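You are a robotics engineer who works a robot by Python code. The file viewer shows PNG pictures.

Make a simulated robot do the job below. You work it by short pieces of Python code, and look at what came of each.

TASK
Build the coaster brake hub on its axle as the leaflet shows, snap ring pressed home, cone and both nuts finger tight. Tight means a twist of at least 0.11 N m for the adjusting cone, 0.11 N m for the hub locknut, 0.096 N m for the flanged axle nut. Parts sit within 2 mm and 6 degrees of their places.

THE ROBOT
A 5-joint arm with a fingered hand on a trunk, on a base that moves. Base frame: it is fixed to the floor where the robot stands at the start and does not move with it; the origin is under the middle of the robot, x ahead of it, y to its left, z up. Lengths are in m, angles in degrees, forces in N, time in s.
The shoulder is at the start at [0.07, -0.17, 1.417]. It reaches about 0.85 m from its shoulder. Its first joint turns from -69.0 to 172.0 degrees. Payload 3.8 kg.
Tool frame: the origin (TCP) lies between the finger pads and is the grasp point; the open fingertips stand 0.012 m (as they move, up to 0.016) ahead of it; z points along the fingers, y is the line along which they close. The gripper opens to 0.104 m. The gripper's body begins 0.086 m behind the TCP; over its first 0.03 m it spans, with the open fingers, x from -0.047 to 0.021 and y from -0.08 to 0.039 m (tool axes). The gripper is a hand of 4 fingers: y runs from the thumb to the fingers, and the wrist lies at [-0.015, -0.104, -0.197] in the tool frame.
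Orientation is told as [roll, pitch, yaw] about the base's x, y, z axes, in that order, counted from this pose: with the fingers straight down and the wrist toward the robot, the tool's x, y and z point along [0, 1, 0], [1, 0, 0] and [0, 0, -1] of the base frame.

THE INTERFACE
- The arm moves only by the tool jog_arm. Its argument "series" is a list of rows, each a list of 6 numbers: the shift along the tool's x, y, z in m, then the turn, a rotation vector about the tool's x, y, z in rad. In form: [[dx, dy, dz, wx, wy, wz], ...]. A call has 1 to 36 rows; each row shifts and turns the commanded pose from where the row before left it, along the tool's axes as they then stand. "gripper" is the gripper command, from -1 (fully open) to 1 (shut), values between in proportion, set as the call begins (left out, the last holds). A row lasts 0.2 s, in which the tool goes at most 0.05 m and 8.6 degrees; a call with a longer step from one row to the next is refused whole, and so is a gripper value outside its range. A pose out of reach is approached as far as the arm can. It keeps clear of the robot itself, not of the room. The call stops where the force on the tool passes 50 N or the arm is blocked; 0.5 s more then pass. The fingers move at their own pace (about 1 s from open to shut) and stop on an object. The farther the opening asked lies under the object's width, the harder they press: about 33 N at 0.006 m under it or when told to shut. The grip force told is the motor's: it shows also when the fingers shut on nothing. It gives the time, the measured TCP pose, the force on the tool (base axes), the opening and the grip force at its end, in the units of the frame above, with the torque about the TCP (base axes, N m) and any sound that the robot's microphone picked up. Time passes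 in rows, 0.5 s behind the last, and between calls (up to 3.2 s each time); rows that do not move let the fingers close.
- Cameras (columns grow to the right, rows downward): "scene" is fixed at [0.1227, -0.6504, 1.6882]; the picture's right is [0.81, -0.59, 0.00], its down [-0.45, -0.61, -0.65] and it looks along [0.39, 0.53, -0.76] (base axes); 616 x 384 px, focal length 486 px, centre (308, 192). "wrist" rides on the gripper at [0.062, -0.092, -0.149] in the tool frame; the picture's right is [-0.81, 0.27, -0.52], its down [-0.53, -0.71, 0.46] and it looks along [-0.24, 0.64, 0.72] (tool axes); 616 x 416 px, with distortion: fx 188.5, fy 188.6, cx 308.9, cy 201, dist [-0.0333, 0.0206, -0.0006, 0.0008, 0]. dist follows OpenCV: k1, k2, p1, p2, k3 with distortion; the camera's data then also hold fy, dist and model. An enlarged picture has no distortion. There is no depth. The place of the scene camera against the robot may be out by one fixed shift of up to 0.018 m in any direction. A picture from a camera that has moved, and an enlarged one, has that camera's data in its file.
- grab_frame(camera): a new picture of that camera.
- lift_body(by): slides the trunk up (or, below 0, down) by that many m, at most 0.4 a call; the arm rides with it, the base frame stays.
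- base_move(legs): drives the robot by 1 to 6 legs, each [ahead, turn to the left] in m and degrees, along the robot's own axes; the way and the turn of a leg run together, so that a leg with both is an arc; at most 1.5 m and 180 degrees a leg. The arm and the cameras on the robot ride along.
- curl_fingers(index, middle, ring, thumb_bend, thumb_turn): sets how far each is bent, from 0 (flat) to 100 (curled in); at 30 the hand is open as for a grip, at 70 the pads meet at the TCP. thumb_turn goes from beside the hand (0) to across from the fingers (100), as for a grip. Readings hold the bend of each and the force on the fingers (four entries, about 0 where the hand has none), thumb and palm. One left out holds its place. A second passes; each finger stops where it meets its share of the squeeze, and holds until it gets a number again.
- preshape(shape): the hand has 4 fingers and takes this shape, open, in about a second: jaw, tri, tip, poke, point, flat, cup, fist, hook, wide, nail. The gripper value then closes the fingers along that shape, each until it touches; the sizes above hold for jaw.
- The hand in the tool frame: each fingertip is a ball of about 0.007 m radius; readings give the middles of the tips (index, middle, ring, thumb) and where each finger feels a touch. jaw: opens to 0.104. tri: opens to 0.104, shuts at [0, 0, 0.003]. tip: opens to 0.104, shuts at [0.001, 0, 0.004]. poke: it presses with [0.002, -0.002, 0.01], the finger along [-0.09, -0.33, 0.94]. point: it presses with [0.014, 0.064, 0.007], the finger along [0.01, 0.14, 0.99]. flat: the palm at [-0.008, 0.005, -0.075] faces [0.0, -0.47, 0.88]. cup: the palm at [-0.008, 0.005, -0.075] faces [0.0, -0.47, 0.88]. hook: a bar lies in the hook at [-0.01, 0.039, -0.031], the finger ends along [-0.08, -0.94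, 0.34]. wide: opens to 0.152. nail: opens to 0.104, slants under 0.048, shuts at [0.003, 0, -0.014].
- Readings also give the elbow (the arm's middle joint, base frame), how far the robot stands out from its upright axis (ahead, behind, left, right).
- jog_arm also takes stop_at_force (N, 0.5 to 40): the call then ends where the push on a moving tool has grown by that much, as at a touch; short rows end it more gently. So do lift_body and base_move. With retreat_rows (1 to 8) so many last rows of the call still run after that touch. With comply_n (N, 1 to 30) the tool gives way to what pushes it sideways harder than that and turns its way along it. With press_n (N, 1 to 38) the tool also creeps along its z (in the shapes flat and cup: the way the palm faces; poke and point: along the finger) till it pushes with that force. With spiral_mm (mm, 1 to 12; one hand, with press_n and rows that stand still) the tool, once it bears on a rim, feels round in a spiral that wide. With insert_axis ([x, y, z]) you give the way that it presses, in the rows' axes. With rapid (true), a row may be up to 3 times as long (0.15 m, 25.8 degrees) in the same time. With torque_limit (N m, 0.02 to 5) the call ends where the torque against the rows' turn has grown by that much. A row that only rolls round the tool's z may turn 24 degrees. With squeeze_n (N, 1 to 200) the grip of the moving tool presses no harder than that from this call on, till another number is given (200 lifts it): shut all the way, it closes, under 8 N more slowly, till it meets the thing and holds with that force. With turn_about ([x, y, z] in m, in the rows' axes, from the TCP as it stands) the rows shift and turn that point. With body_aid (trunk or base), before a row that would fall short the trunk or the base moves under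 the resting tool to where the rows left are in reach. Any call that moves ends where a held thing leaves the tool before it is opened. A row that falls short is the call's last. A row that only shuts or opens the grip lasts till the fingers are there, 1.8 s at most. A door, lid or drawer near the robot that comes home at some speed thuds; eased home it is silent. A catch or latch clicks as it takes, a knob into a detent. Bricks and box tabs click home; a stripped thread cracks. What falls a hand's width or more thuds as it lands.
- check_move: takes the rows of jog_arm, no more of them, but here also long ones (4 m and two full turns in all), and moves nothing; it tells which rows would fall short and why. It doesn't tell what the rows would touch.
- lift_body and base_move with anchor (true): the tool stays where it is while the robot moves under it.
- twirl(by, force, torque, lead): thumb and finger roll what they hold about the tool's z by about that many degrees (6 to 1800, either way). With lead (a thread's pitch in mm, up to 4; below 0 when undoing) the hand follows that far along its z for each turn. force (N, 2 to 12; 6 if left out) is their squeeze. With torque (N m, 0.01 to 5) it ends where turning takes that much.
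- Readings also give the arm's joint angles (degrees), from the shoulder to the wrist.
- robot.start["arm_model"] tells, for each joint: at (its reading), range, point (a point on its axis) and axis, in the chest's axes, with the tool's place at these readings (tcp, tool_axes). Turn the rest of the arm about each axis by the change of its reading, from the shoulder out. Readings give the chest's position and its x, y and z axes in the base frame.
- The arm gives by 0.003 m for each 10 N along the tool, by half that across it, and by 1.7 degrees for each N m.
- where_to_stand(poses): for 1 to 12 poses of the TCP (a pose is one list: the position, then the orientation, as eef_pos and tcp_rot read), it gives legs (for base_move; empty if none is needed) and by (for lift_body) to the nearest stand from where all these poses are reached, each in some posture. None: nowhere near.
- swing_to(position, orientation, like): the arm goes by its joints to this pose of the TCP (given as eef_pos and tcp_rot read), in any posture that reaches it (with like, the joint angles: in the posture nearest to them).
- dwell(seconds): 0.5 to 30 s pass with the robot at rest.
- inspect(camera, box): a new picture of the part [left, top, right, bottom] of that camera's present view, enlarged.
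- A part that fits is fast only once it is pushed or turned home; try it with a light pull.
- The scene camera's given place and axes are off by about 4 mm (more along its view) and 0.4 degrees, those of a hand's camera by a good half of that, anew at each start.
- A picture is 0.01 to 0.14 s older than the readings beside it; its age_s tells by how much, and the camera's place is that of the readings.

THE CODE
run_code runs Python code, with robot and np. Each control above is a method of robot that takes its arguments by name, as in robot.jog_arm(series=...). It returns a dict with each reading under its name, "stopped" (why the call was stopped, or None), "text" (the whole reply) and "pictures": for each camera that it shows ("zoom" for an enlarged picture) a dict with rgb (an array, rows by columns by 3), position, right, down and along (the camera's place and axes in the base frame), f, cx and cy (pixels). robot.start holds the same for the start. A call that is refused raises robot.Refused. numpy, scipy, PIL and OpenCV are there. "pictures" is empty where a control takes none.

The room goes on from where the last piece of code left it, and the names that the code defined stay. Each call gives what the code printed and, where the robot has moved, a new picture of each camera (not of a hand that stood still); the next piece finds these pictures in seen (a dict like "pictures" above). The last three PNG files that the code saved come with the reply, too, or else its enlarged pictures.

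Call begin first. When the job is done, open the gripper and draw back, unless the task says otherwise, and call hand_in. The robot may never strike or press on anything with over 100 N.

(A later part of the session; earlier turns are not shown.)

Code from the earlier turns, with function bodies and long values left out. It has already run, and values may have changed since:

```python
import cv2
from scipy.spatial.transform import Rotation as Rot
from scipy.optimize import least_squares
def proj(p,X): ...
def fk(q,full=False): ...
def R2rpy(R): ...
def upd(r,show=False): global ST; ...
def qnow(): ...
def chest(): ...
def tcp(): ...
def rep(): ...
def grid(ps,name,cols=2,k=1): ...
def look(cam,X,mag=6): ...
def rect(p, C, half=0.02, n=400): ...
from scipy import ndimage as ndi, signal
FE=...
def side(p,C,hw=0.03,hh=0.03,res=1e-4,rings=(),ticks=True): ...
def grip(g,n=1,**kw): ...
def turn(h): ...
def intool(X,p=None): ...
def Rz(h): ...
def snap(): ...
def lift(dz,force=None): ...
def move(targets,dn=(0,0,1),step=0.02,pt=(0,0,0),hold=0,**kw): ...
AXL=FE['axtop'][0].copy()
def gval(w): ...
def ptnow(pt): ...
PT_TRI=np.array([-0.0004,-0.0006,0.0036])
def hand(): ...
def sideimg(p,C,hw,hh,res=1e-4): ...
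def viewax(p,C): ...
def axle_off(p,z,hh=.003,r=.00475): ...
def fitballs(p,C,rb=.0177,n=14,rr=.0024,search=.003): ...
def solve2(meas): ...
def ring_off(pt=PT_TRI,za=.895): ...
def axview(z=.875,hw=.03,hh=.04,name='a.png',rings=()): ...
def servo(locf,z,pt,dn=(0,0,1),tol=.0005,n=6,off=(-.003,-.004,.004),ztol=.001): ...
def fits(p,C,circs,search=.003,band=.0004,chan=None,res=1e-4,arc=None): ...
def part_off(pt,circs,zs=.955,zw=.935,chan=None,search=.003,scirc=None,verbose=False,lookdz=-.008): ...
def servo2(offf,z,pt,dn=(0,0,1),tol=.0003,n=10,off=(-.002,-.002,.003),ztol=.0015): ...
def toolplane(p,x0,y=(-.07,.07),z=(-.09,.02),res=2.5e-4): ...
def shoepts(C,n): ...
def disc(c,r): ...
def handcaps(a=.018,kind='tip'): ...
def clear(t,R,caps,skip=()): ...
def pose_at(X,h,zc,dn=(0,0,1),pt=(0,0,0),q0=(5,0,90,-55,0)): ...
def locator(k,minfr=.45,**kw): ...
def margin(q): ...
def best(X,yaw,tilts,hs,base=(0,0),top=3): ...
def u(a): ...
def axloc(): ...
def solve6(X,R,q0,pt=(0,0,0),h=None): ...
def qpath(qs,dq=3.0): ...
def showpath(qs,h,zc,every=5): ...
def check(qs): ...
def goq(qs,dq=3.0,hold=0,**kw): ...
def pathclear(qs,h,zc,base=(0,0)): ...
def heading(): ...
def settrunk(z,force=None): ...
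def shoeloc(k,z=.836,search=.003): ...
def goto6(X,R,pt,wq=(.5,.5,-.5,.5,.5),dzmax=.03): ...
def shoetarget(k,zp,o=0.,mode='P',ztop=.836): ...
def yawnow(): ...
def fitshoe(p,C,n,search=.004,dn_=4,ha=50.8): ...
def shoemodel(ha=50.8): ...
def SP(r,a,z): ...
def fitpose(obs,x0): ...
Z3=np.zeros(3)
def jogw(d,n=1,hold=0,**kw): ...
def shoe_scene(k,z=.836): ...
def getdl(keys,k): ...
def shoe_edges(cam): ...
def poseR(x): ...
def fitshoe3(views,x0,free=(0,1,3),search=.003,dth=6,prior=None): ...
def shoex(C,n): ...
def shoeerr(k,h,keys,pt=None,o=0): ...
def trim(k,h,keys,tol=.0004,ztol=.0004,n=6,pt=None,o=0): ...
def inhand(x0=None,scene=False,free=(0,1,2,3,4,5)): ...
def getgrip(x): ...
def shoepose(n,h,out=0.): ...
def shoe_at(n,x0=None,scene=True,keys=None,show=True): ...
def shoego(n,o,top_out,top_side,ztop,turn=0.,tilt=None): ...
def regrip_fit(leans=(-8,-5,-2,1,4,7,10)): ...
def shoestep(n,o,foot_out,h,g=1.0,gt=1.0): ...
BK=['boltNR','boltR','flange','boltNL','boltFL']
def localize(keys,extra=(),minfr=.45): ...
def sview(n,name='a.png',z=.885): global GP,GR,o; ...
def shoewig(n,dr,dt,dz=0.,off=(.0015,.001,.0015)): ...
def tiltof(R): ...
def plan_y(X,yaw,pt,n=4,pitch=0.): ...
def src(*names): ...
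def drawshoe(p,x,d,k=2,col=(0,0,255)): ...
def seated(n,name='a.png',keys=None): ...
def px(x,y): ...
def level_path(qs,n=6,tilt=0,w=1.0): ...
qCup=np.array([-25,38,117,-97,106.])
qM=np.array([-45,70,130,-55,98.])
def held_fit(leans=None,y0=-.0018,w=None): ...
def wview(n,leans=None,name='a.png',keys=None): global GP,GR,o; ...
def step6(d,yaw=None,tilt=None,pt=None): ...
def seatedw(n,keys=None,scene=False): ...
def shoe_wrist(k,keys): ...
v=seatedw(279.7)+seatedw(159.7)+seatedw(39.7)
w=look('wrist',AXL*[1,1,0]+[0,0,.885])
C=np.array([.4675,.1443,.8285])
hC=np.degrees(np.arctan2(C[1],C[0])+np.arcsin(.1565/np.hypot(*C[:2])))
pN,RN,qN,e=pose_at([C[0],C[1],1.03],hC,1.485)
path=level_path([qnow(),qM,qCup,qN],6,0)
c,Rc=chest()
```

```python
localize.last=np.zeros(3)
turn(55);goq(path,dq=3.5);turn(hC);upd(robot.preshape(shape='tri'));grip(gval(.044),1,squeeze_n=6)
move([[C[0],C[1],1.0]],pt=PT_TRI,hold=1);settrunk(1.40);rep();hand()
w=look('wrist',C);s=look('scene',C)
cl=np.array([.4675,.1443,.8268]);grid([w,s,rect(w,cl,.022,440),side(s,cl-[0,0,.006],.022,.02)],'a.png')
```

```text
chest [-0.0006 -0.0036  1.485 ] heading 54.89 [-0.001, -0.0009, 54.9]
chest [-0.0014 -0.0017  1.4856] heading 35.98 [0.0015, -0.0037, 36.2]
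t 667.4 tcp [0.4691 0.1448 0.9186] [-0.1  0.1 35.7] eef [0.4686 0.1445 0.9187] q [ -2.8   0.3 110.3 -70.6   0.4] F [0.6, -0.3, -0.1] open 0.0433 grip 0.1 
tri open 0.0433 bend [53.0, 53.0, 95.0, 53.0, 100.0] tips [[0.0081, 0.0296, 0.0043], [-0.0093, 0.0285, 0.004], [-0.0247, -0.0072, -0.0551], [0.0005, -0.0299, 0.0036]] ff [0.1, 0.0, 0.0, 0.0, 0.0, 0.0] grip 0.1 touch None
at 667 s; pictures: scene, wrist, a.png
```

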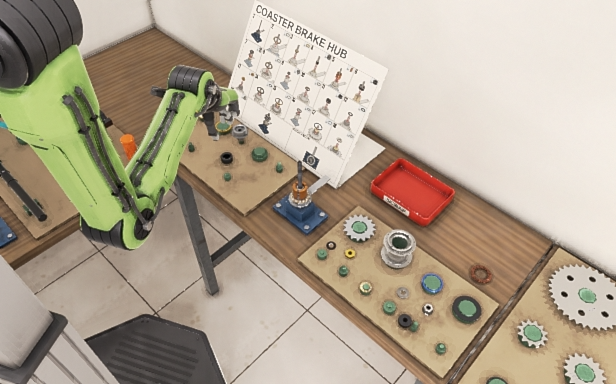

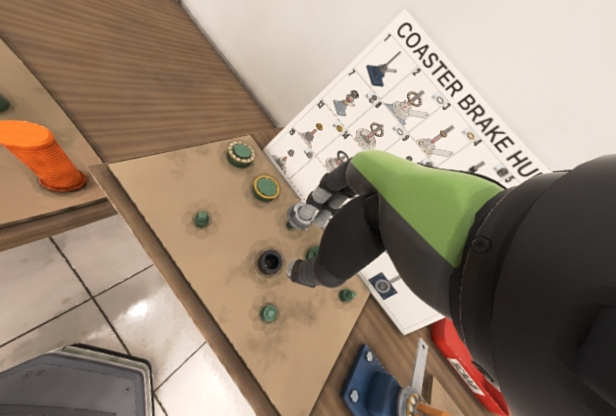

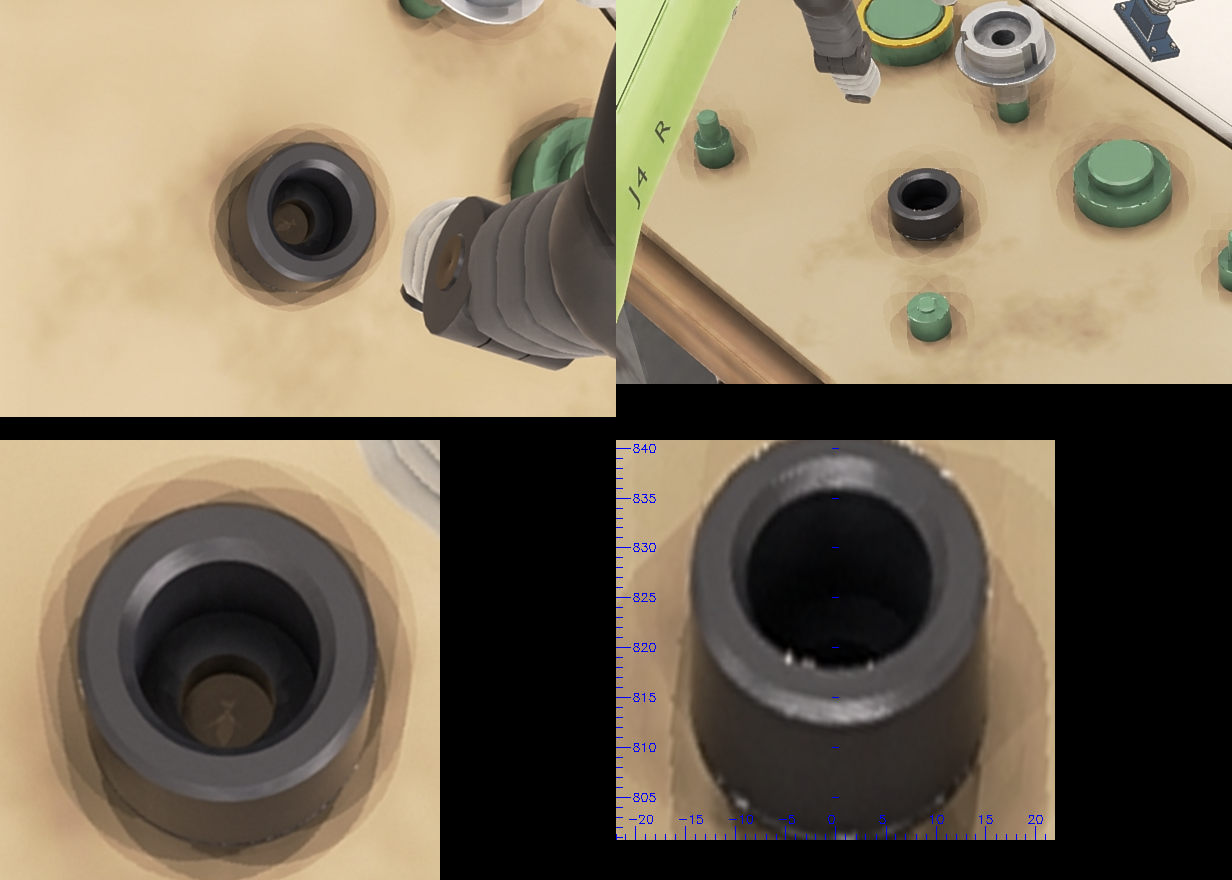

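```python
PTC=np.array([-.0004,0.,.0036]);Lc=locator('clutch')
move([[C[0],C[1],.85]],pt=PTC,hold=1);print(clear(np.array([C[0],C[1],.827]),tcp()[1],handcaps(.03,'tri'),skip=('clutch','shoeA','shoeB')))
servo(Lc,.845,PTC,tol=.0006)
X=ptnow(PTC);move([[X[0],X[1],.8238]],pt=PTC,step=.006,hold=1,stop_at_force=4)
servo(Lc,.8238,PTC,tol=.0006,off=(-.0015,-.0015,.002),n=3);rep()
s=look('scene',C);grid([Lc.w,s],'a.png')
```

```text
[(np.float64(-1.5), 'driver'), (np.float64(4.7), 'board'), (np.float64(15.1), 'peg1'), (np.float64(31.5), 'peg_ret2')]
  servo err [-0.33 -1.13 -5.03]
  servo err [ 0.28 -0.29  0.28]
  servo err [ 1.   -0.16 -2.  ]
  servo err [ 0.76  0.88 -0.85]
  servo err [-0.1   0.84  0.27]
  servo err [-0.29  1.12  0.76]
t 673.1 tcp [0.4664 0.1418 0.8266] [-0.  -0.  35.5] eef [0.4671 0.1431 0.8275] q [ -3.7   0.4  92.5 -51.9   0.7] F [-4.6, -2.8, 3.1] open 0.0436 grip 0.1
at 673 s; pictures: scene, wrist, a.png
```

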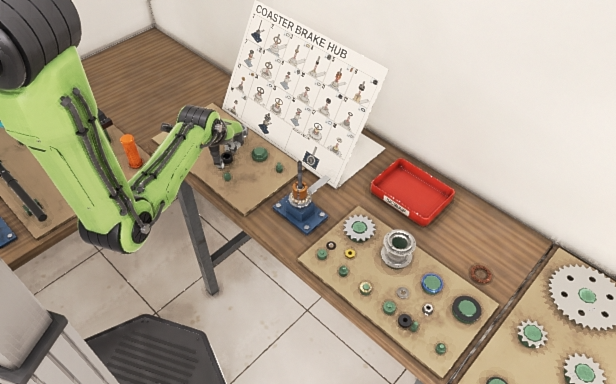

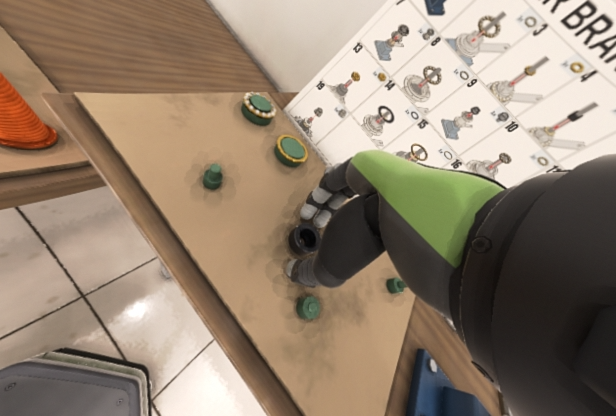

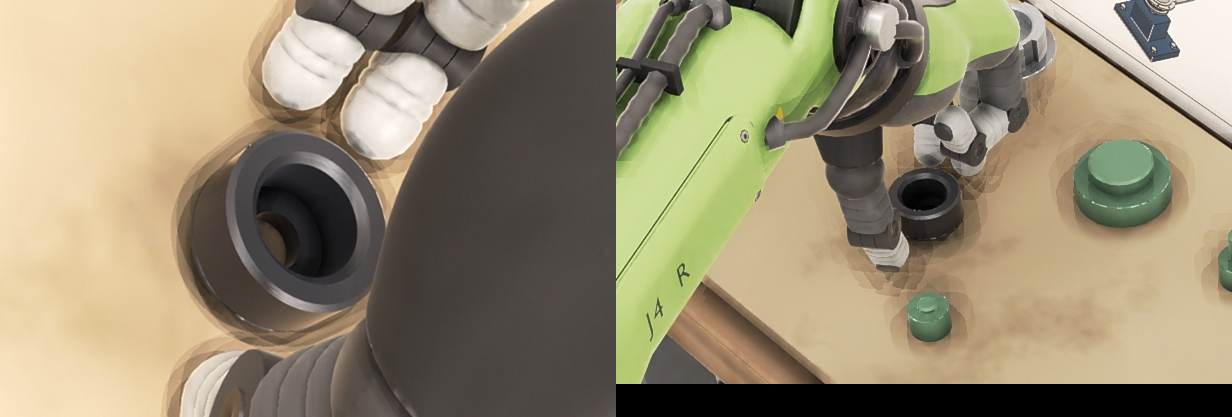

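```python
grip(gval(.036),3,squeeze_n=6);rep();hand()
c=Lc();print((c-ptnow(PTC))*1e3)
w=look('wrist',FE['driver'][0]);s=look('scene',C);grid([Lc.w,s,w],'a.png')
```

```text
t 674.6 tcp [0.4682 0.1433 0.8255] [ 0.   0.3 35.5] eef [0.4686 0.1436 0.825 ] q [ -3.4   0.4  92.2 -52.1   0.7] F [-3.95, -2.73, 3.88] open 0.0336 grip 0.1 
tri open 0.0336 bend [56.0, 55.0, 95.0, 57.0, 100.0] tips [[0.0082, 0.0254, 0.0044], [-0.0094, 0.0258, 0.0056], [-0.0254, -0.0073, -0.0559], [-0.0005, -0.0274, 0.0037]] ff [0.1, 4.3, 0.0, 0.0, 0.0, 0.0] grip 0.1 touch [None, [-0.0071, 0.0548, -0.0217], None, None]
[0.2968 1.3491 4.9004]
at 675 s; pictures: scene, wrist, a.png
```

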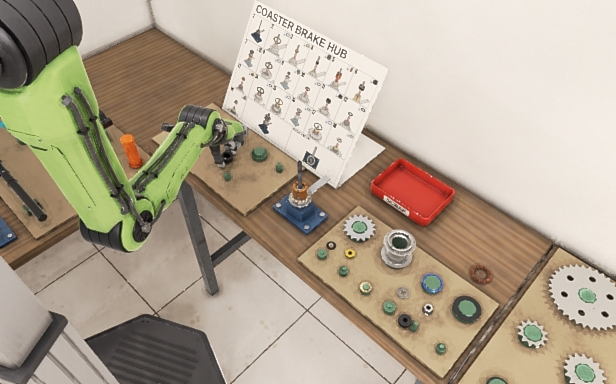

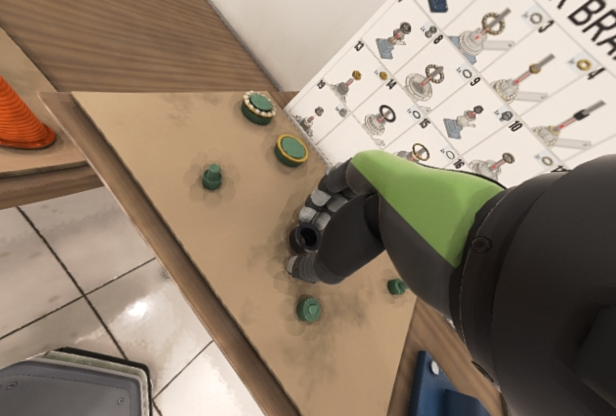

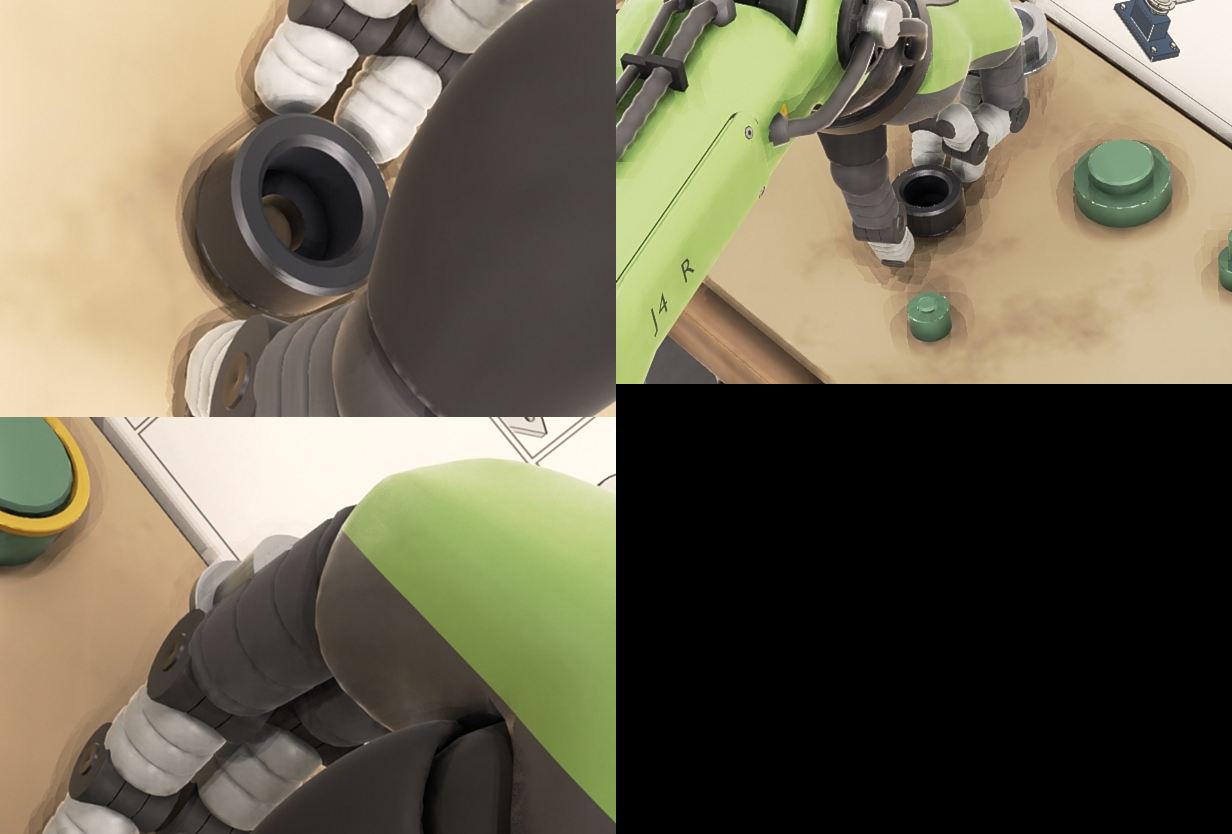

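```python
X=ptnow(PTC)-.003*u(35.5);X[2]=.8245;move([X],pt=PTC,hold=2);rep();hand()
c=Lc();print((c-ptnow(PTC))*1e3,intool(c)*1e3)
s=look('scene',C);grid([Lc.w,s],'a.png')
```

```text
t 675.4 tcp [0.4663 0.1431 0.8277] [ 0.   0.6 35.6] eef [0.4653 0.1436 0.8284] q [ -3.6   0.3  93.  -53.    0.6] F [-0.04, 0.3, 0.22] open 0.0342 grip 0.0 
tri open 0.0342 bend [56.0, 56.0, 95.0, 58.0, 100.0] tips [[0.0082, 0.0254, 0.0044], [-0.0089, 0.0256, 0.0037], [-0.0254, -0.0073, -0.0559], [-0.0004, -0.0256, 0.004]] ff [0.0, 0.3, 0.0, 0.0, 0.0, 0.0] grip 0.0 touch None
[2.3577 1.7423 2.6579] [-0.3521  2.9032  0.9116]
at 675 s; pictures: scene, wrist, a.png
```

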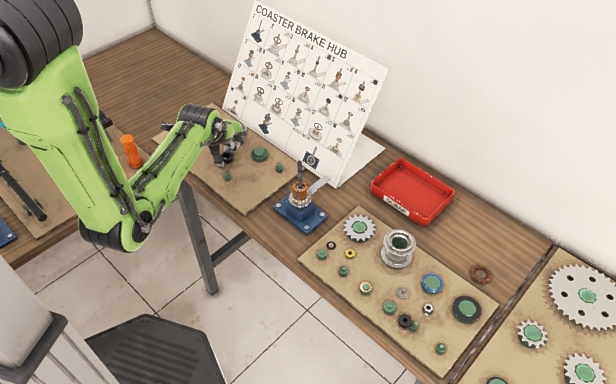

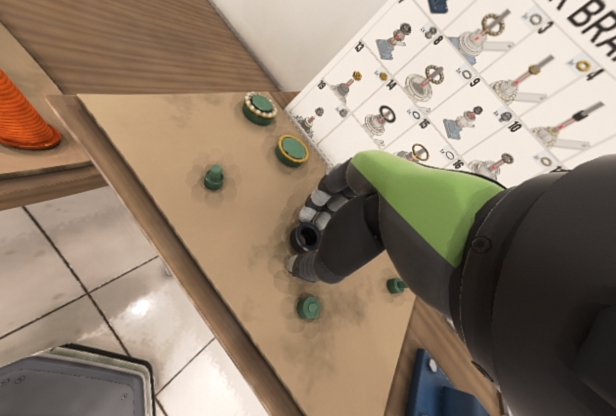

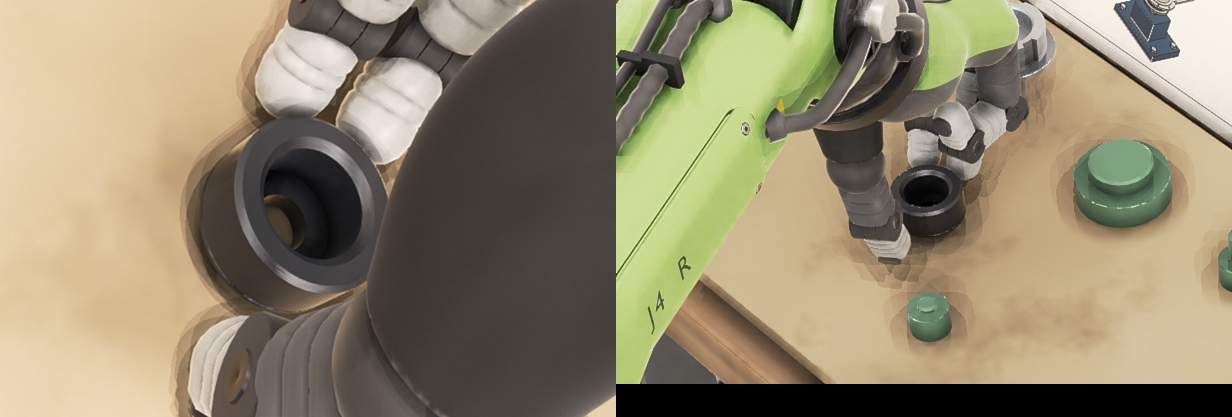

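```python
grip(1,3,squeeze_n=6);rep();hand()
X=ptnow(PTC);move([X+[0,0,.012]-.001*u(35.5)],pt=PTC,step=.004,hold=1);rep();hand()
w=look('wrist',ptnow(PTC));s=look('scene',C);grid([w,s],'a.png')
```

```text
t 677.0 tcp [0.4664 0.1431 0.8277] [ 0.   0.6 35.6] eef [0.4653 0.1437 0.8283] q [ -3.6   0.3  93.  -53.    0.6] F [0.17, -0.12, 0.16] open 0.0241 grip 6.3 
tri open 0.0241 bend [61.0, 60.0, 100.0, 60.0, 100.0] tips [[0.0085, 0.0187, 0.0039], [-0.0092, 0.0199, 0.0043], [-0.0249, -0.0068, -0.0626], [-0.0003, -0.0194, 0.0022]] ff [2.7, 3.0, 0.0, 0.1, 5.5, 0.1] grip 6.3 touch [[0.0061, 0.0143, 0.0039], [-0.0069, 0.0156, 0.004], None, [0.0007, -0.0136, 0.0026]]
t 678.4 tcp [0.4626 0.1431 0.841 ] [-0.1  0.  36. ] eef [0.4644 0.1422 0.8408] q [ -4.6   0.1  96.4 -54.8   0. ] F [0.5, 0.6, -0.6] open 0.0241 grip 6.1 
tri open 0.0241 bend [61.0, 60.0, 100.0, 60.0, 100.0] tips [[0.0085, 0.0187, 0.0039], [-0.0092, 0.0199, 0.0043], [-0.0257, -0.0035, -0.0662], [-0.0002, -0.0194, 0.0028]] ff [2.7, 2.7, 0.1, 0.0, 5.4, 0.0] grip 6.1 touch [[0.0056, 0.0139, 0.0038], [-0.0073, 0.0148, 0.004], None, [0.0003, -0.0139, 0.0023]]
at 678 s; pictures: scene, wrist, a.png
```

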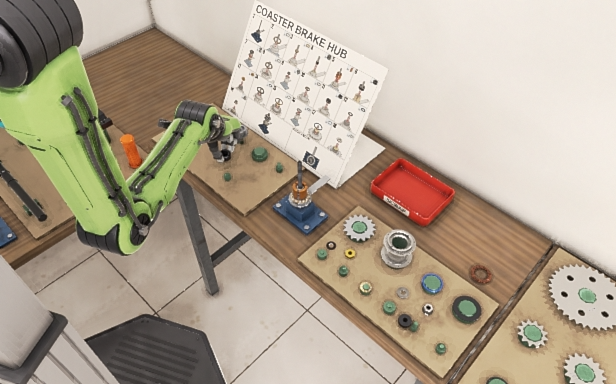

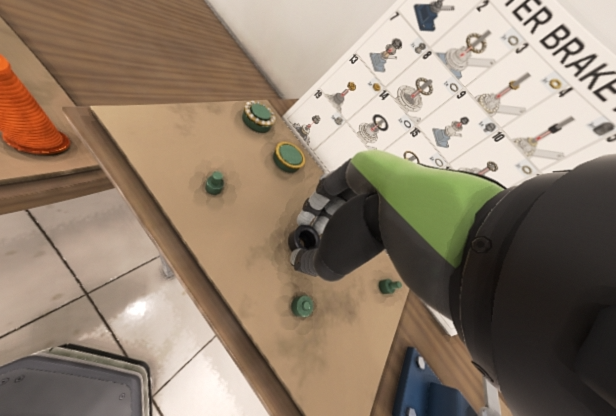

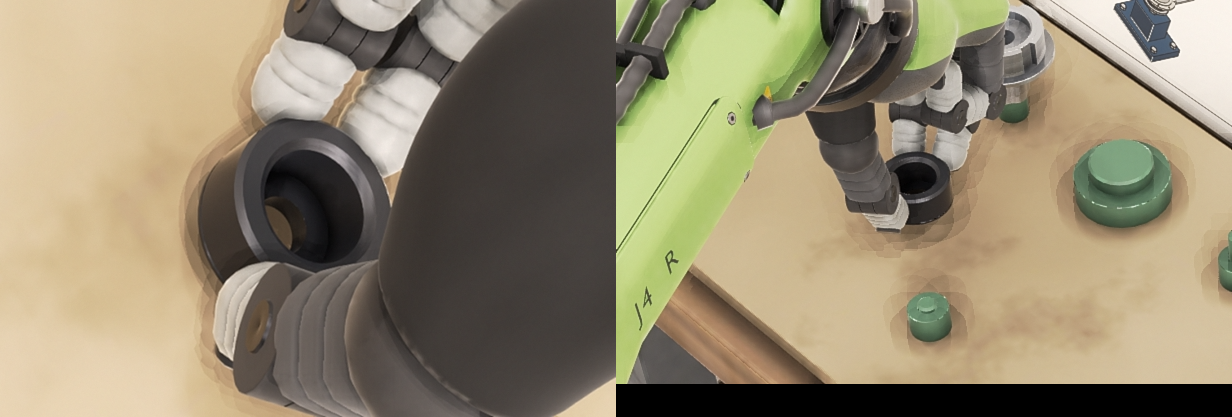

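```python
X=ptnow(PTC);move([[X[0],X[1],.93]],pt=PTC);settrunk(1.45);move([[X[0],X[1],1.012]],pt=PTC);turn(7.3)
move([[AXL[0],AXL[1],1.0]],pt=PTC,hold=1);rep()
def revR(x): return Rot.from_rotvec([x[3],x[4],0]).as_matrix()
class Rev:
    def __init__(s,prof,use=None,sil=None,ds=.0006):
        s.p=np.array(prof,float)*1e-3;s.use=range(len(prof)) if use is None else use;s.sil=sil;s.ds=ds
        s.z0=s.p[:,1].min()-.001;s.rm=s.p[:,0].max();s.res=5e-5
        s.m=np.zeros((int((s.p[:,1].max()+.001-s.z0)/s.res)+1,int((s.rm+.001)/s.res)+1),np.uint8)
        cv2.fillPoly(s.m,[np.round(np.c_[s.p[:,0],s.p[:,1]-s.z0]/s.res).astype(np.int32)],1);s.m=cv2.erode(s.m,np.ones((3,3),np.uint8),borderType=cv2.BORDER_REPLICATE)
    def inside(s,Q):
        i=np.round((Q[...,2]-s.z0)/s.res).astype(int);j=np.round(np.hypot(Q[...,0],Q[...,1])/s.res).astype(int);ok=(i>=0)&(i<s.m.shape[0])&(j<s.m.shape[1])
        return ok&(s.m[np.clip(i,0,s.m.shape[0]-1),np.clip(j,0,s.m.shape[1]-1)]>0)
    def edges(s,oc):
        Pm=[];Tm=[];ID=[]
        for i in s.use:
            r,z=s.p[i]
            if r<1e-4: continue
            th=np.linspace(0,2*np.pi,int(2*np.pi*r/s.ds),endpoint=False);Pm.append(np.c_[r*np.cos(th),r*np.sin(th),0*th+z]);Tm.append(np.c_[-np.sin(th),np.cos(th),0*th]);ID+=[i]*len(th)
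        rho=np.hypot(*oc[:2]);ph=np.arctan2(oc[1],oc[0])
        for i in (range(len(s.p)) if s.sil is None else s.sil):
            (r0,z0),(r1,z1)=s.p[i],s.p[(i+1)%len(s.p)]
            if abs(z1-z0)<.001: continue
            k=(r1-r0)/(z1-z0);cs=(r0+k*(oc[2]-z0))/rho
            if abs(cs)>=1: continue
            t=(np.arange(int(abs(z1-z0)/s.ds*.7)+1)+.5)/(int(abs(z1-z0)/s.ds*.7)+1)
            for sg in(-1,1):
                a=ph+sg*np.arccos(cs);r=r0+(r1-r0)*t;Pm.append(np.c_[r*np.cos(a),r*np.sin(a),z0+(z1-z0)*t]);Tm.append(np.tile([k*np.cos(a),k*np.sin(a),1],(len(t),1)));ID+=[100+i]*len(t)
        Pm=np.vstack(Pm);Tm=np.vstack(Tm);d=oc-Pm;d/=np.linalg.norm(d,axis=1)[:,None];L=np.hypot(2*s.rm,np.ptp(s.p[:,1]))
        vis=~s.inside(Pm[:,None]+np.arange(.0003,L,.0004)[None,:,None]*d[:,None]).any(1)
        return Pm[vis],Tm[vis],np.array(ID)[vis]
def Ssamp(im,uv):
    uv=uv.astype(np.float32);sh=uv.shape[:-1];o_=cv2.remap(im,uv[...,0].reshape(-1,sh[-1]),uv[...,1].reshape(-1,sh[-1]),cv2.INTER_LINEAR);return o_.reshape(*sh,*im.shape[2:])
def fitrev(M,views,x0,free=(0,1),search=.003,prior=None,chan=None,gam=.6,bands=(.8,.5,.35,.25),size=420):
    x=np.array(x0,float);x0=x.copy();free=list(free);F=[]
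    for p,d in views:
        g=(np.asarray(p['rgb'],np.float32)/255)**gam*255
        if chan is not None: g=(g@np.array(chan,np.float32))[...,None]*np.ones(3,np.float32)*.6
        F.append((ndi.gaussian_filter(g,(.7,.7,0)),ndi.gaussian_filter(g,(1.3,1.3,0))))
    def geo(x,p,d): return M.edges(revR(x).T@(p['position']-x[:3]-d))
    def uvn(x,p,d,Pm,Tm):
        R=revR(x);W=x[:3]+d+Pm@R.T;a=proj(p,W)-.5;t=proj(p,W+1e-4*Tm@R.T)-.5-a;t/=np.linalg.norm(t,axis=1)[:,None]+1e-12;return a,np.c_[-t[:,1],t[:,0]]
    if search:
        s=np.arange(-search,search+1e-9,.0003);S=np.stack(np.meshgrid(s,s,indexing='ij'),-1).reshape(-1,2);sc=np.zeros(len(S))
        for (p,d),(g,gb) in zip(views,F):
            Pm,Tm,ID=geo(x,p,d);uv,n=uvn(x,p,d,Pm,Tm);J=[(uvn(x+np.r_[e,0,0,0],p,d,Pm,Tm)[0]-uv)/1e-3 for e in([1e-3,0],[0,1e-3])]
            Q=uv[None]+S[:,0,None,None]*J[0][None]+S[:,1,None,None]*J[1][None]
            sc+=np.sqrt(np.minimum(np.linalg.norm(Ssamp(gb,Q+1.5*n)-Ssamp(gb,Q-1.5*n),axis=-1),60)).mean(1)
        x[:2]+=S[sc.argmax()]
    scl=np.array([1e-3]*3+[.0175]*2)
    for b in bands:
        MM=[]
        for (p,d),(g,gb) in zip(views,F):
            Pm,Tm,ID=geo(x,p,d);uv,n=uvn(x,p,d,Pm,Tm);mmpx=np.linalg.norm(x[:3]-p['position'])/p['f']*1e3;k=max(b/mmpx,1.5);t=np.linspace(-k,k,41)
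            Q=uv[None]+t[:,None,None]*n[None];e=np.linalg.norm(Ssamp(g,Q+.7*n)-Ssamp(g,Q-.7*n),axis=-1);i=e.argmax(0);ok=(i>0)&(i<40)&(e.max(0)>4)
            MM.append((Pm[ok],Tm[ok],(uv+t[i][:,None]*n)[ok],n[ok],mmpx,len(Pm),ID[ok]))
        def f(y):
            z=x.copy();z[free]=y*scl[free];r=[((uvn(z,p,d,m[0],m[1])[0]-m[2])*m[3]).sum(1)*m[4] for (p,d),m in zip(views,MM)]
            if prior is not None: r.append(((z-x0)/scl*np.array(prior))[free])
            return np.concatenate(r)
        if free: x[free]=least_squares(f,x[free]/scl[free],loss='cauchy',f_scale=.12).x*scl[free]
    fitrev.vis=[];fitrev.fr=[]
    for (p,d),m in zip(views,MM):
        e=np.abs(((uvn(x,p,d,m[0],m[1])[0]-m[2])*m[3]).sum(1)*m[4]);fitrev.fr.append(round(float((e<.2).sum()/m[5]),2))
        Pm,Tm,ID=geo(x,p,d);uv=uvn(x,p,d,Pm,Tm)[0];c=(uv.min(0)+uv.max(0))/2;k=size/1.25/np.ptp(uv,axis=0).max();A=np.array([[k,0,size/2-k*c[0]],[0,k,size/2-k*c[1]]])
        im=cv2.warpAffine(((np.asarray(p['rgb'],np.float32)/255)**.75*255).astype(np.uint8),A,(size,size),flags=cv2.INTER_CUBIC)
        for q in uv: cv2.circle(im,tuple(int(round(v)) for v in A@np.r_[q,1]),1,(255,0,0),-1)
        for q in m[2][e<.2]: cv2.circle(im,tuple(int(round(v)) for v in A@np.r_[q,1]),1,(0,255,0),-1)
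        fitrev.vis.append(im)
    return x
MC=Rev([(9.3,-1.7),(11,0),(14,0),(15,-1),(15,-14),(10,-18.3),(5.2,-18.3),(5.2,-14),(9.3,-12)],use=[0,1,2,3,4,5],sil=[3])
Ct=ptnow(PTC)+[0,0,.0044];w=look('wrist',Ct-[0,0,.008]);s=look('scene',Ct-[0,0,.008])
dl=localize(BK+['axtop'])
x=fitrev(MC,[(w,dl),(s,Z3)],np.r_[Ct-dl,0,0],free=range(5));print(x,(x[:3]-AXL)*1e3,np.degrees(x[3:]),fitrev.fr,intool(x[:3]+dl)*1e3)
grid(fitrev.vis+[w,s],'a.png')
```

```text
chest [ 0.0007 -0.0038  1.4494] heading 7.33 [-0.004, -0.004, 7.1]
t 685.0 tcp [ 0.5204 -0.0901  1.0034] [-0.  -0.1  7.8] eef [ 0.5182 -0.0895  1.0035] q [  4.9  -0.3 108.8 -76.6  -0.5] F [0.6, 0.6, -1.3] open 0.024 grip 6.5 
seen-known [ 1.72 -1.59 -0.38] ['boltNR', 'boltR', 'flange', 'boltNL', 'boltFL'] [0.19, 0.06, 0.16, 0.2, 0.1]
[ 0.5189 -0.0891  1.003   0.0067  0.0072] [-2.4454  1.6585 31.739 ] [0.3862 0.4134] [0.67, 0.58] [-0.5737  0.191   0.7346]
at 685 s; pictures: scene, wrist, a.png
```

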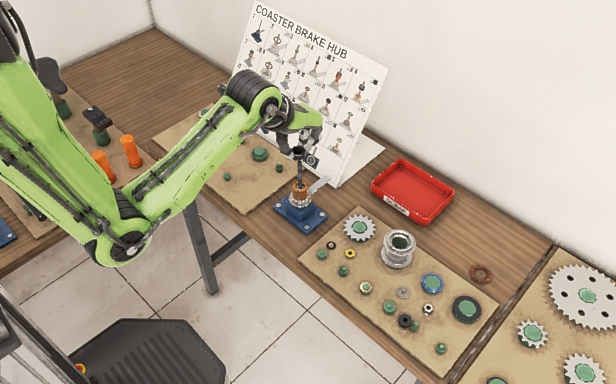

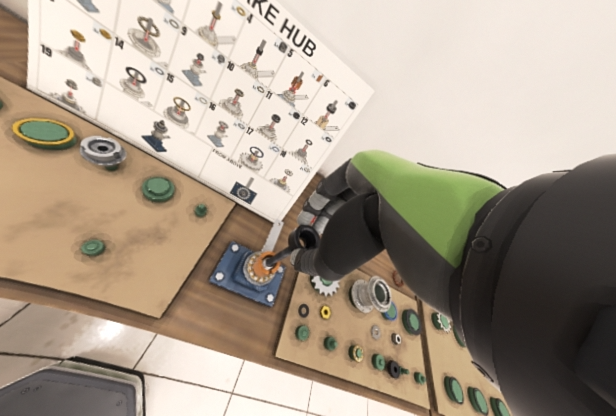

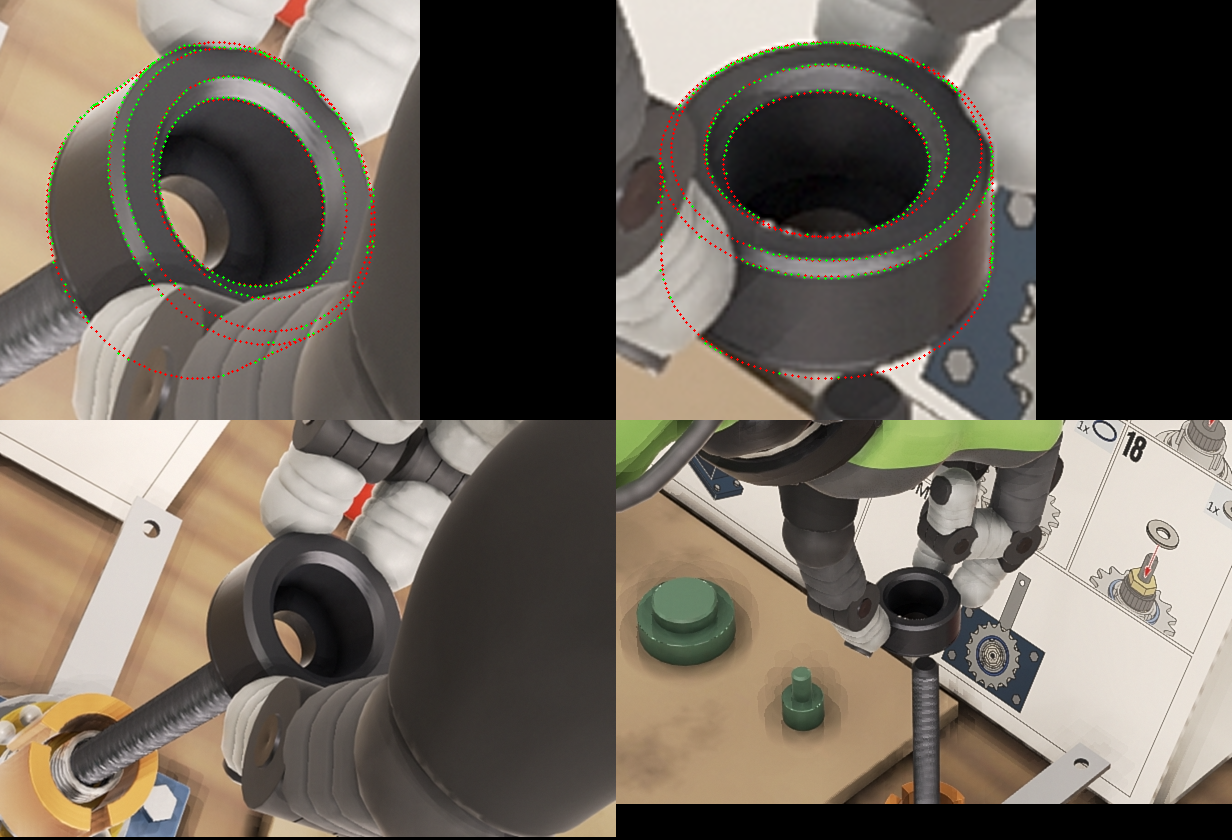

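```python
def held_rev(M,pt,zb,zs=.955,zw=.945,free=range(5),prior=(0,0,0,.15,.15),keys=None,search=.002,chan=None,scene=True):
    "pt: model origin in the tool frame; zb: height of the bore's entry in the model"
    st=dict(pt=np.array(pt,float),tl=None)
    def f():
        t,R=tcp();Ct=t+R@st['pt'];dl=localize(keys or BK);w=look('wrist',Ct+[0,0,zb/2]);V=[];info=[]
        if zw:
            d,e=viewax(w,AXL);a,wd=axle_off(w,zw);info+=[round((a-dl@e)*1e3,2),round(wd*1e3,1)]
            if abs(wd-.0094)<.0005 and abs(a-dl@e)<.0008: dl=dl+e*(a-dl@e)
        V.append((w,dl))
        if scene:
            s=look('scene',Ct+[0,0,zb/2]);ds=np.zeros(3)
            if zs:
                d,e=viewax(s,AXL);a,wd=axle_off(s,zs);info+=[round(a*1e3,2),round(wd*1e3,1)]
                if abs(wd-.0094)<.0005 and abs(a)<.0008: ds=e*a
            V.append((s,ds))
        up_=R@(st['tl'] if st['tl'] is not None else R.T@[0,0,1.])
        x=fitrev(M,V,np.r_[Ct-dl,-up_[1],up_[0]],free=free,search=search,prior=prior,chan=chan)
        st['pt']=R.T@(x[:3]+dl-t);st['tl']=R.T@revR(x)[:,2];b=x[:3]+revR(x)@[0,0,zb];f.x=x;f.V=V;f.b=b;f.vis=fitrev.vis;f.dl=dl
        print('   ',info,'fit',fitrev.fr,'in tool',(st['pt']*1e3).round(1),'tilt',np.degrees(x[3:]).round(1),'top z',round(x[2],4),'bottom z',round(b[2],4),end=' ')
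        return (b-AXL)*[1,1,0]
    f.st=st;return f
PC=np.array([-.0006,.0002,.0007]);hc=held_rev(MC,PC,-.0183)
servo2(hc,AXL[2]+.0183+.003,PC,tol=.00025,n=6);grid(hc.vis+[v[0] for v in hc.V],'a.png');rep()
```

```text
seen-known [ 1.75 -1.61 -0.49] ['boltNR', 'boltR', 'flange', 'boltNL', 'boltFL'] [0.17, 0.06, 0.16, 0.2, 0.11]
    [np.float64(-0.0), 9.4, np.float64(0.03), 9.3] fit [0.67, 0.6] in tool [-0.6  0.2  0.8] tilt [0.4 0.4] top z 1.0031 bottom z 0.9848   off [-2.58  1.78] z 1.0027
seen-known [ 2.11 -1.12 -0.08] ['boltNR', 'boltR', 'flange', 'boltNL', 'boltFL'] [0.14, 0.01, 0.18, 0.22, 0.13]
    [np.float64(0.05), 9.3, np.float64(0.0), 9.3] fit [0.64, 0.57] in tool [-0.3 -0.4  0.9] tilt [-0.6 -1.6] top z 0.9931 bottom z 0.9748   off [ 1.2  -0.55] z 0.9932
seen-known [ 1.99 -1.73 -0.09] ['boltNR', 'boltR', 'flange', 'boltNL', 'boltFL'] [0.18, 0.06, 0.15, 0.23, 0.11]
    [np.float64(-0.01), 9.3, np.float64(0.0), 9.3] fit [0.65, 0.57] in tool [-0.4 -0.4  0.9] tilt [-0.6 -1.6] top z 0.9923 bottom z 0.974   off [-0.44  0.53] z 0.9924
seen-known [ 1.61 -1.74 -0.67] ['boltNR', 'boltR', 'flange', 'boltNL', 'boltFL'] [0.13, 0.09, 0.21, 0.17, 0.07]
    [np.float64(0.0), 9.3, np.float64(0.0), 9.3] fit [0.59, 0.53] in tool [-0.5 -0.3  1.1] tilt [-1. -1.] top z 0.9926 bottom z 0.9743   off [-0.47 -0.6 ] z 0.9923
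seen-known [ 1.95 -0.87 -0.6 ] ['boltNR', 'boltR', 'flange', 'boltNL', 'boltFL'] [0.14, 0.1, 0.19, 0.15, 0.09]
    [np.float64(0.14), 9.4, np.float64(0.03), 9.3] fit [0.61, 0.53] in tool [-0.4 -0.4  0.9] tilt [-0.8 -1.1] top z 0.9929 bottom z 0.9746   off [ 0.26 -0.19] z 0.9925
seen-known [ 1.85 -0.95 -0.28] ['boltNR', 'boltR', 'flange', 'boltNL', 'boltFL'] [0.14, 0.02, 0.18, 0.2, 0.12]
    [np.float64(0.12), 9.3, np.float64(0.0), 9.3] fit [0.66, 0.59] in tool [-0.4 -0.4  0.9] tilt [-0.6 -1.8] top z 0.9918 bottom z 0.9735   off [-0.04  0.59] z 0.9917
seen-known [ 1.67 -0.76 -0.68] ['boltNR', 'boltR', 'flange', 'boltNL', 'boltFL'] [0.12, 0.15, 0.17, 0.1, 0.04]
    [np.float64(0.14), 9.4, np.float64(0.0), 9.3] fit [0.63, 0.52] in tool [-0.6  0.   0.6] tilt [-0.8  0.6] top z 0.9932 bottom z 0.9749   off [-0.79 -0.59] z 0.9924
t 689.9 tcp [ 0.5223 -0.0914  0.9931] [0.  0.3 7.5] eef [ 0.5216 -0.0909  0.993 ] q [  4.9  -0.1 106.8 -75.   -0.1] F [-0.4, 0.0, -0.9] open 0.0242 grip 6.3
at 690 s; pictures: scene, wrist, a.png
```

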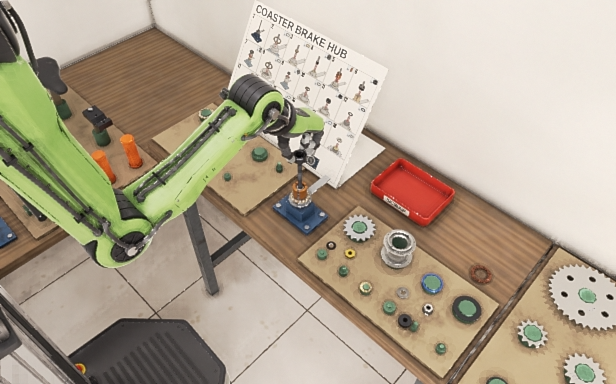

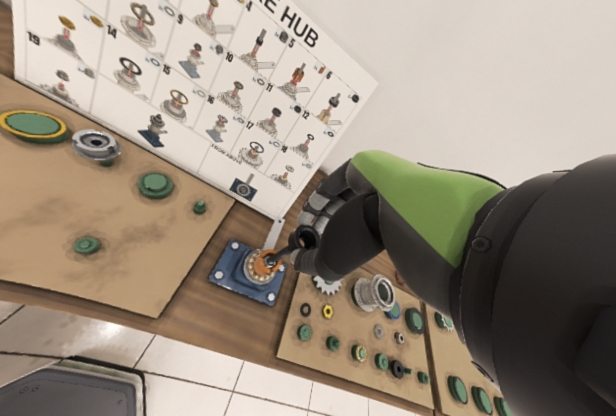

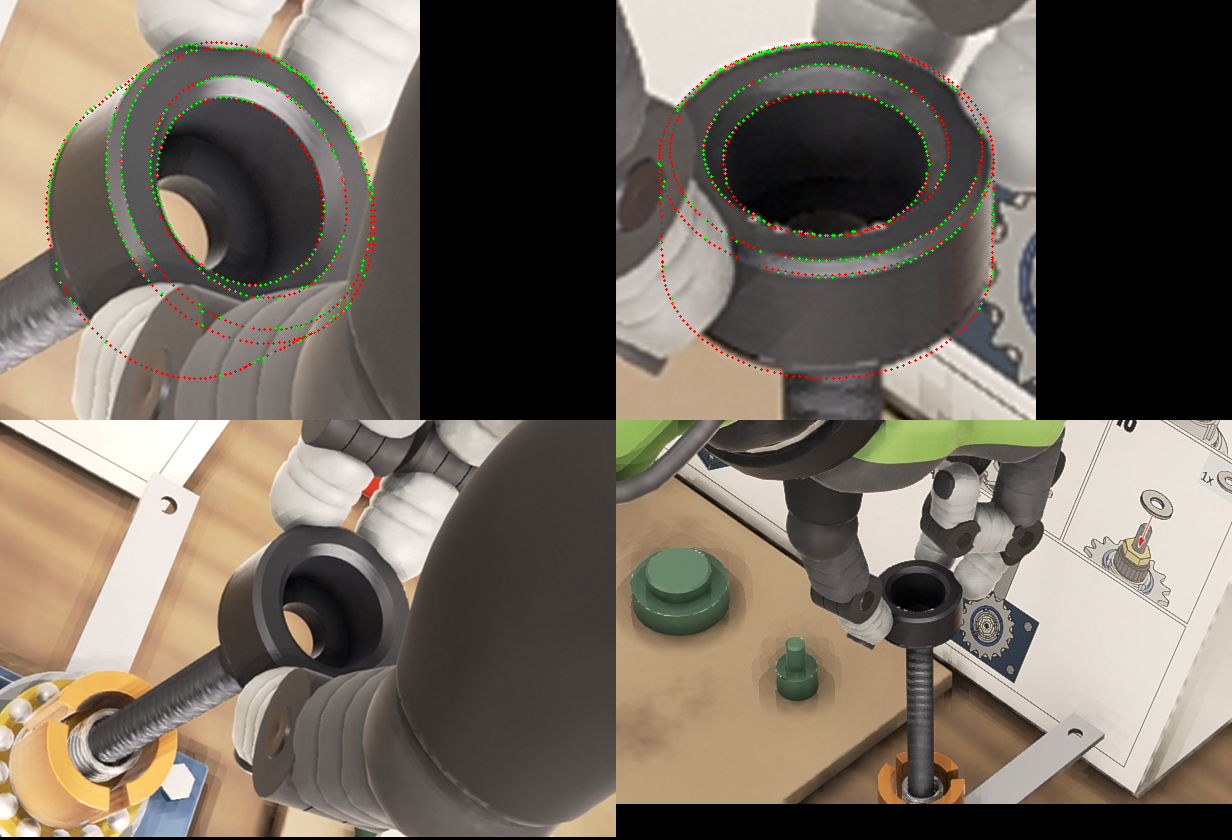

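```python
MC=Rev([(9.3,-1.7),(11,0),(14,0),(15,-1),(15,-13.3),(10,-18.3),(5.2,-18.3),(5.2,-14),(9.3,-12)],use=[0,1,2,3],sil=[3])
hc=held_rev(MC,PC,-.0183,free=(0,1,2))
o_=servo2(hc,AXL[2]+.0183+.003,PC,tol=.0004,n=5)
if np.linalg.norm(o_)<.0006:
    r=lift(-.016,2.5);rep();hand();hc()
grid(hc.vis+[v[0] for v in hc.V],'a.png')
```

```text
seen-known [ 1.68 -0.76 -0.73] ['boltNR', 'boltR', 'flange', 'boltNL', 'boltFL'] [0.11, 0.15, 0.18, 0.1, 0.03]
    [np.float64(0.14), 9.4, np.float64(0.0), 9.3] fit [0.67, 0.49] in tool [-0.6  0.   0.6] tilt [-0.  0.] top z 0.9932 bottom z 0.9749   off [-0.63 -0.34] z 0.9924
seen-known [ 1.05 -1.78 -1.29] ['boltNR', 'boltR', 'flange', 'boltNL', 'boltFL'] [0.13, 0.04, 0.25, 0.22, 0.16]
    [np.float64(-0.18), 9.4, np.float64(0.0), 9.3] fit [0.66, 0.46] in tool [-0.6  0.   0.5] tilt [ 0.  -0.6] top z 0.9933 bottom z 0.975   off [-0.29  0.27] z 0.9918
t 692.4 tcp [ 0.5215 -0.0912  0.9766] [-0.  -0.3  7.5] eef [ 0.5216 -0.0904  0.9761] q [  4.4  -0.1 107.  -74.1  -0.2] F [0.4, -1.6, -0.5] open 0.0225 grip 6.5 
tri open 0.0225 bend [61.0, 60.0, 100.0, 61.0, 100.0] tips [[0.0092, 0.0178, 0.0041], [-0.008, 0.02, 0.0038], [-0.0257, -0.0035, -0.0662], [0.0005, -0.0205, 0.0033]] ff [3.0, 3.1, 0.1, 0.0, 5.1, 0.1] grip 6.5 touch [[0.007, 0.0142, 0.004], [-0.0062, 0.0152, 0.0039], None, [0.0007, -0.0146, 0.0027]]
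seen-known [ 0.42 -1.42 -1.81] ['boltNR', 'boltR', 'flange', 'boltNL', 'boltFL'] [0.1, 0.1, 0.3, 0.27, 0.16]
    [np.float64(-3.08), 9.7, np.float64(4.92), 9.1] fit [0.42, 0.49] in tool [-0.3 -0.1  1.3] tilt [ 0.  -0.6] top z 0.9771 bottom z 0.9588
at 692 s; pictures: scene, wrist, a.png
```

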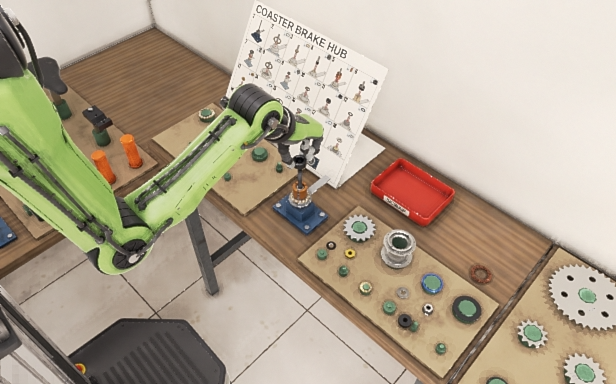

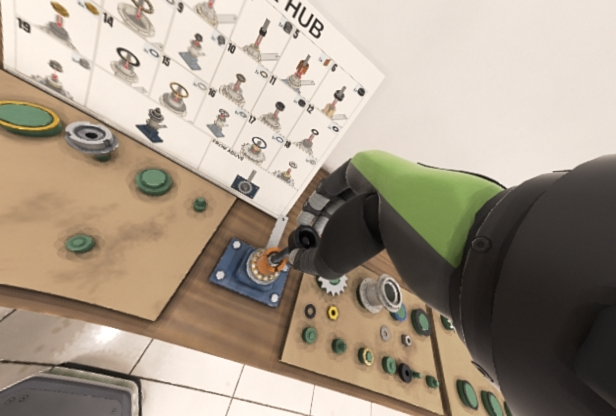

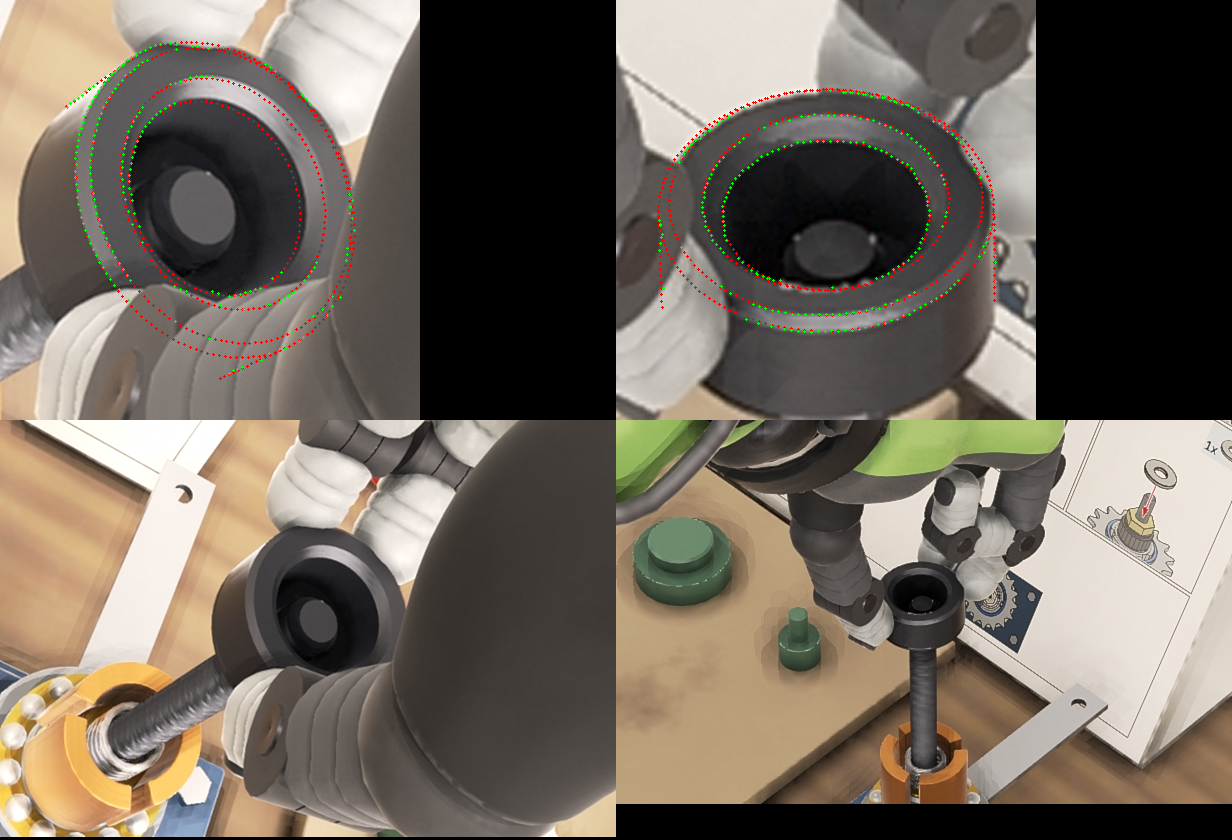

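```python
r=lift(-(.9588-.899),3);rep();hand()
hc=held_rev(MC,hc.st['pt'],-.0183,zs=.945,zw=None,free=(0,1,2));print(hc()*1e3)
s=look('scene',AXL*[1,1,0]+[0,0,.895]);grid(hc.vis+[hc.V[0][0],side(s,AXL*[1,1,0]+[0,0,.895],.03,.022)],'a.png')
```

```text
t 696.8 tcp [ 0.5228 -0.0901  0.9162] [-0.  -0.4  7.5] eef [ 0.5221 -0.0903  0.9176] q [  4.5  -0.1 107.3 -74.4  -0.2] F [0.8, -0.7, -0.5] open 0.0225 grip 6.1 
tri open 0.0225 bend [61.0, 60.0, 100.0, 61.0, 100.0] tips [[0.0092, 0.0178, 0.0041], [-0.008, 0.02, 0.0038], [-0.0257, -0.0035, -0.0662], [0.0005, -0.0205, 0.0033]] ff [3.1, 3.3, 0.0, 0.1, 5.5, 0.1] grip 6.1 touch [[0.0073, 0.0145, 0.004], [-0.0077, 0.0149, 0.0044], None, [-0.0001, -0.0141, 0.0027]]
seen-known [ 1.95 -0.08 -1.76] ['boltNR', 'flange', 'boltNL', 'boltFL'] [0.11, 0.18, 0.17, 0.15]
    [np.float64(0.2), 9.7] fit [0.59, 0.49] in tool [-0.4 -0.3  0.7] tilt [ 0. -0.] top z 0.9173 bottom z 0.899 [-0.7071  0.3021 -0.    ]
at 697 s; pictures: scene, wrist, a.png
```

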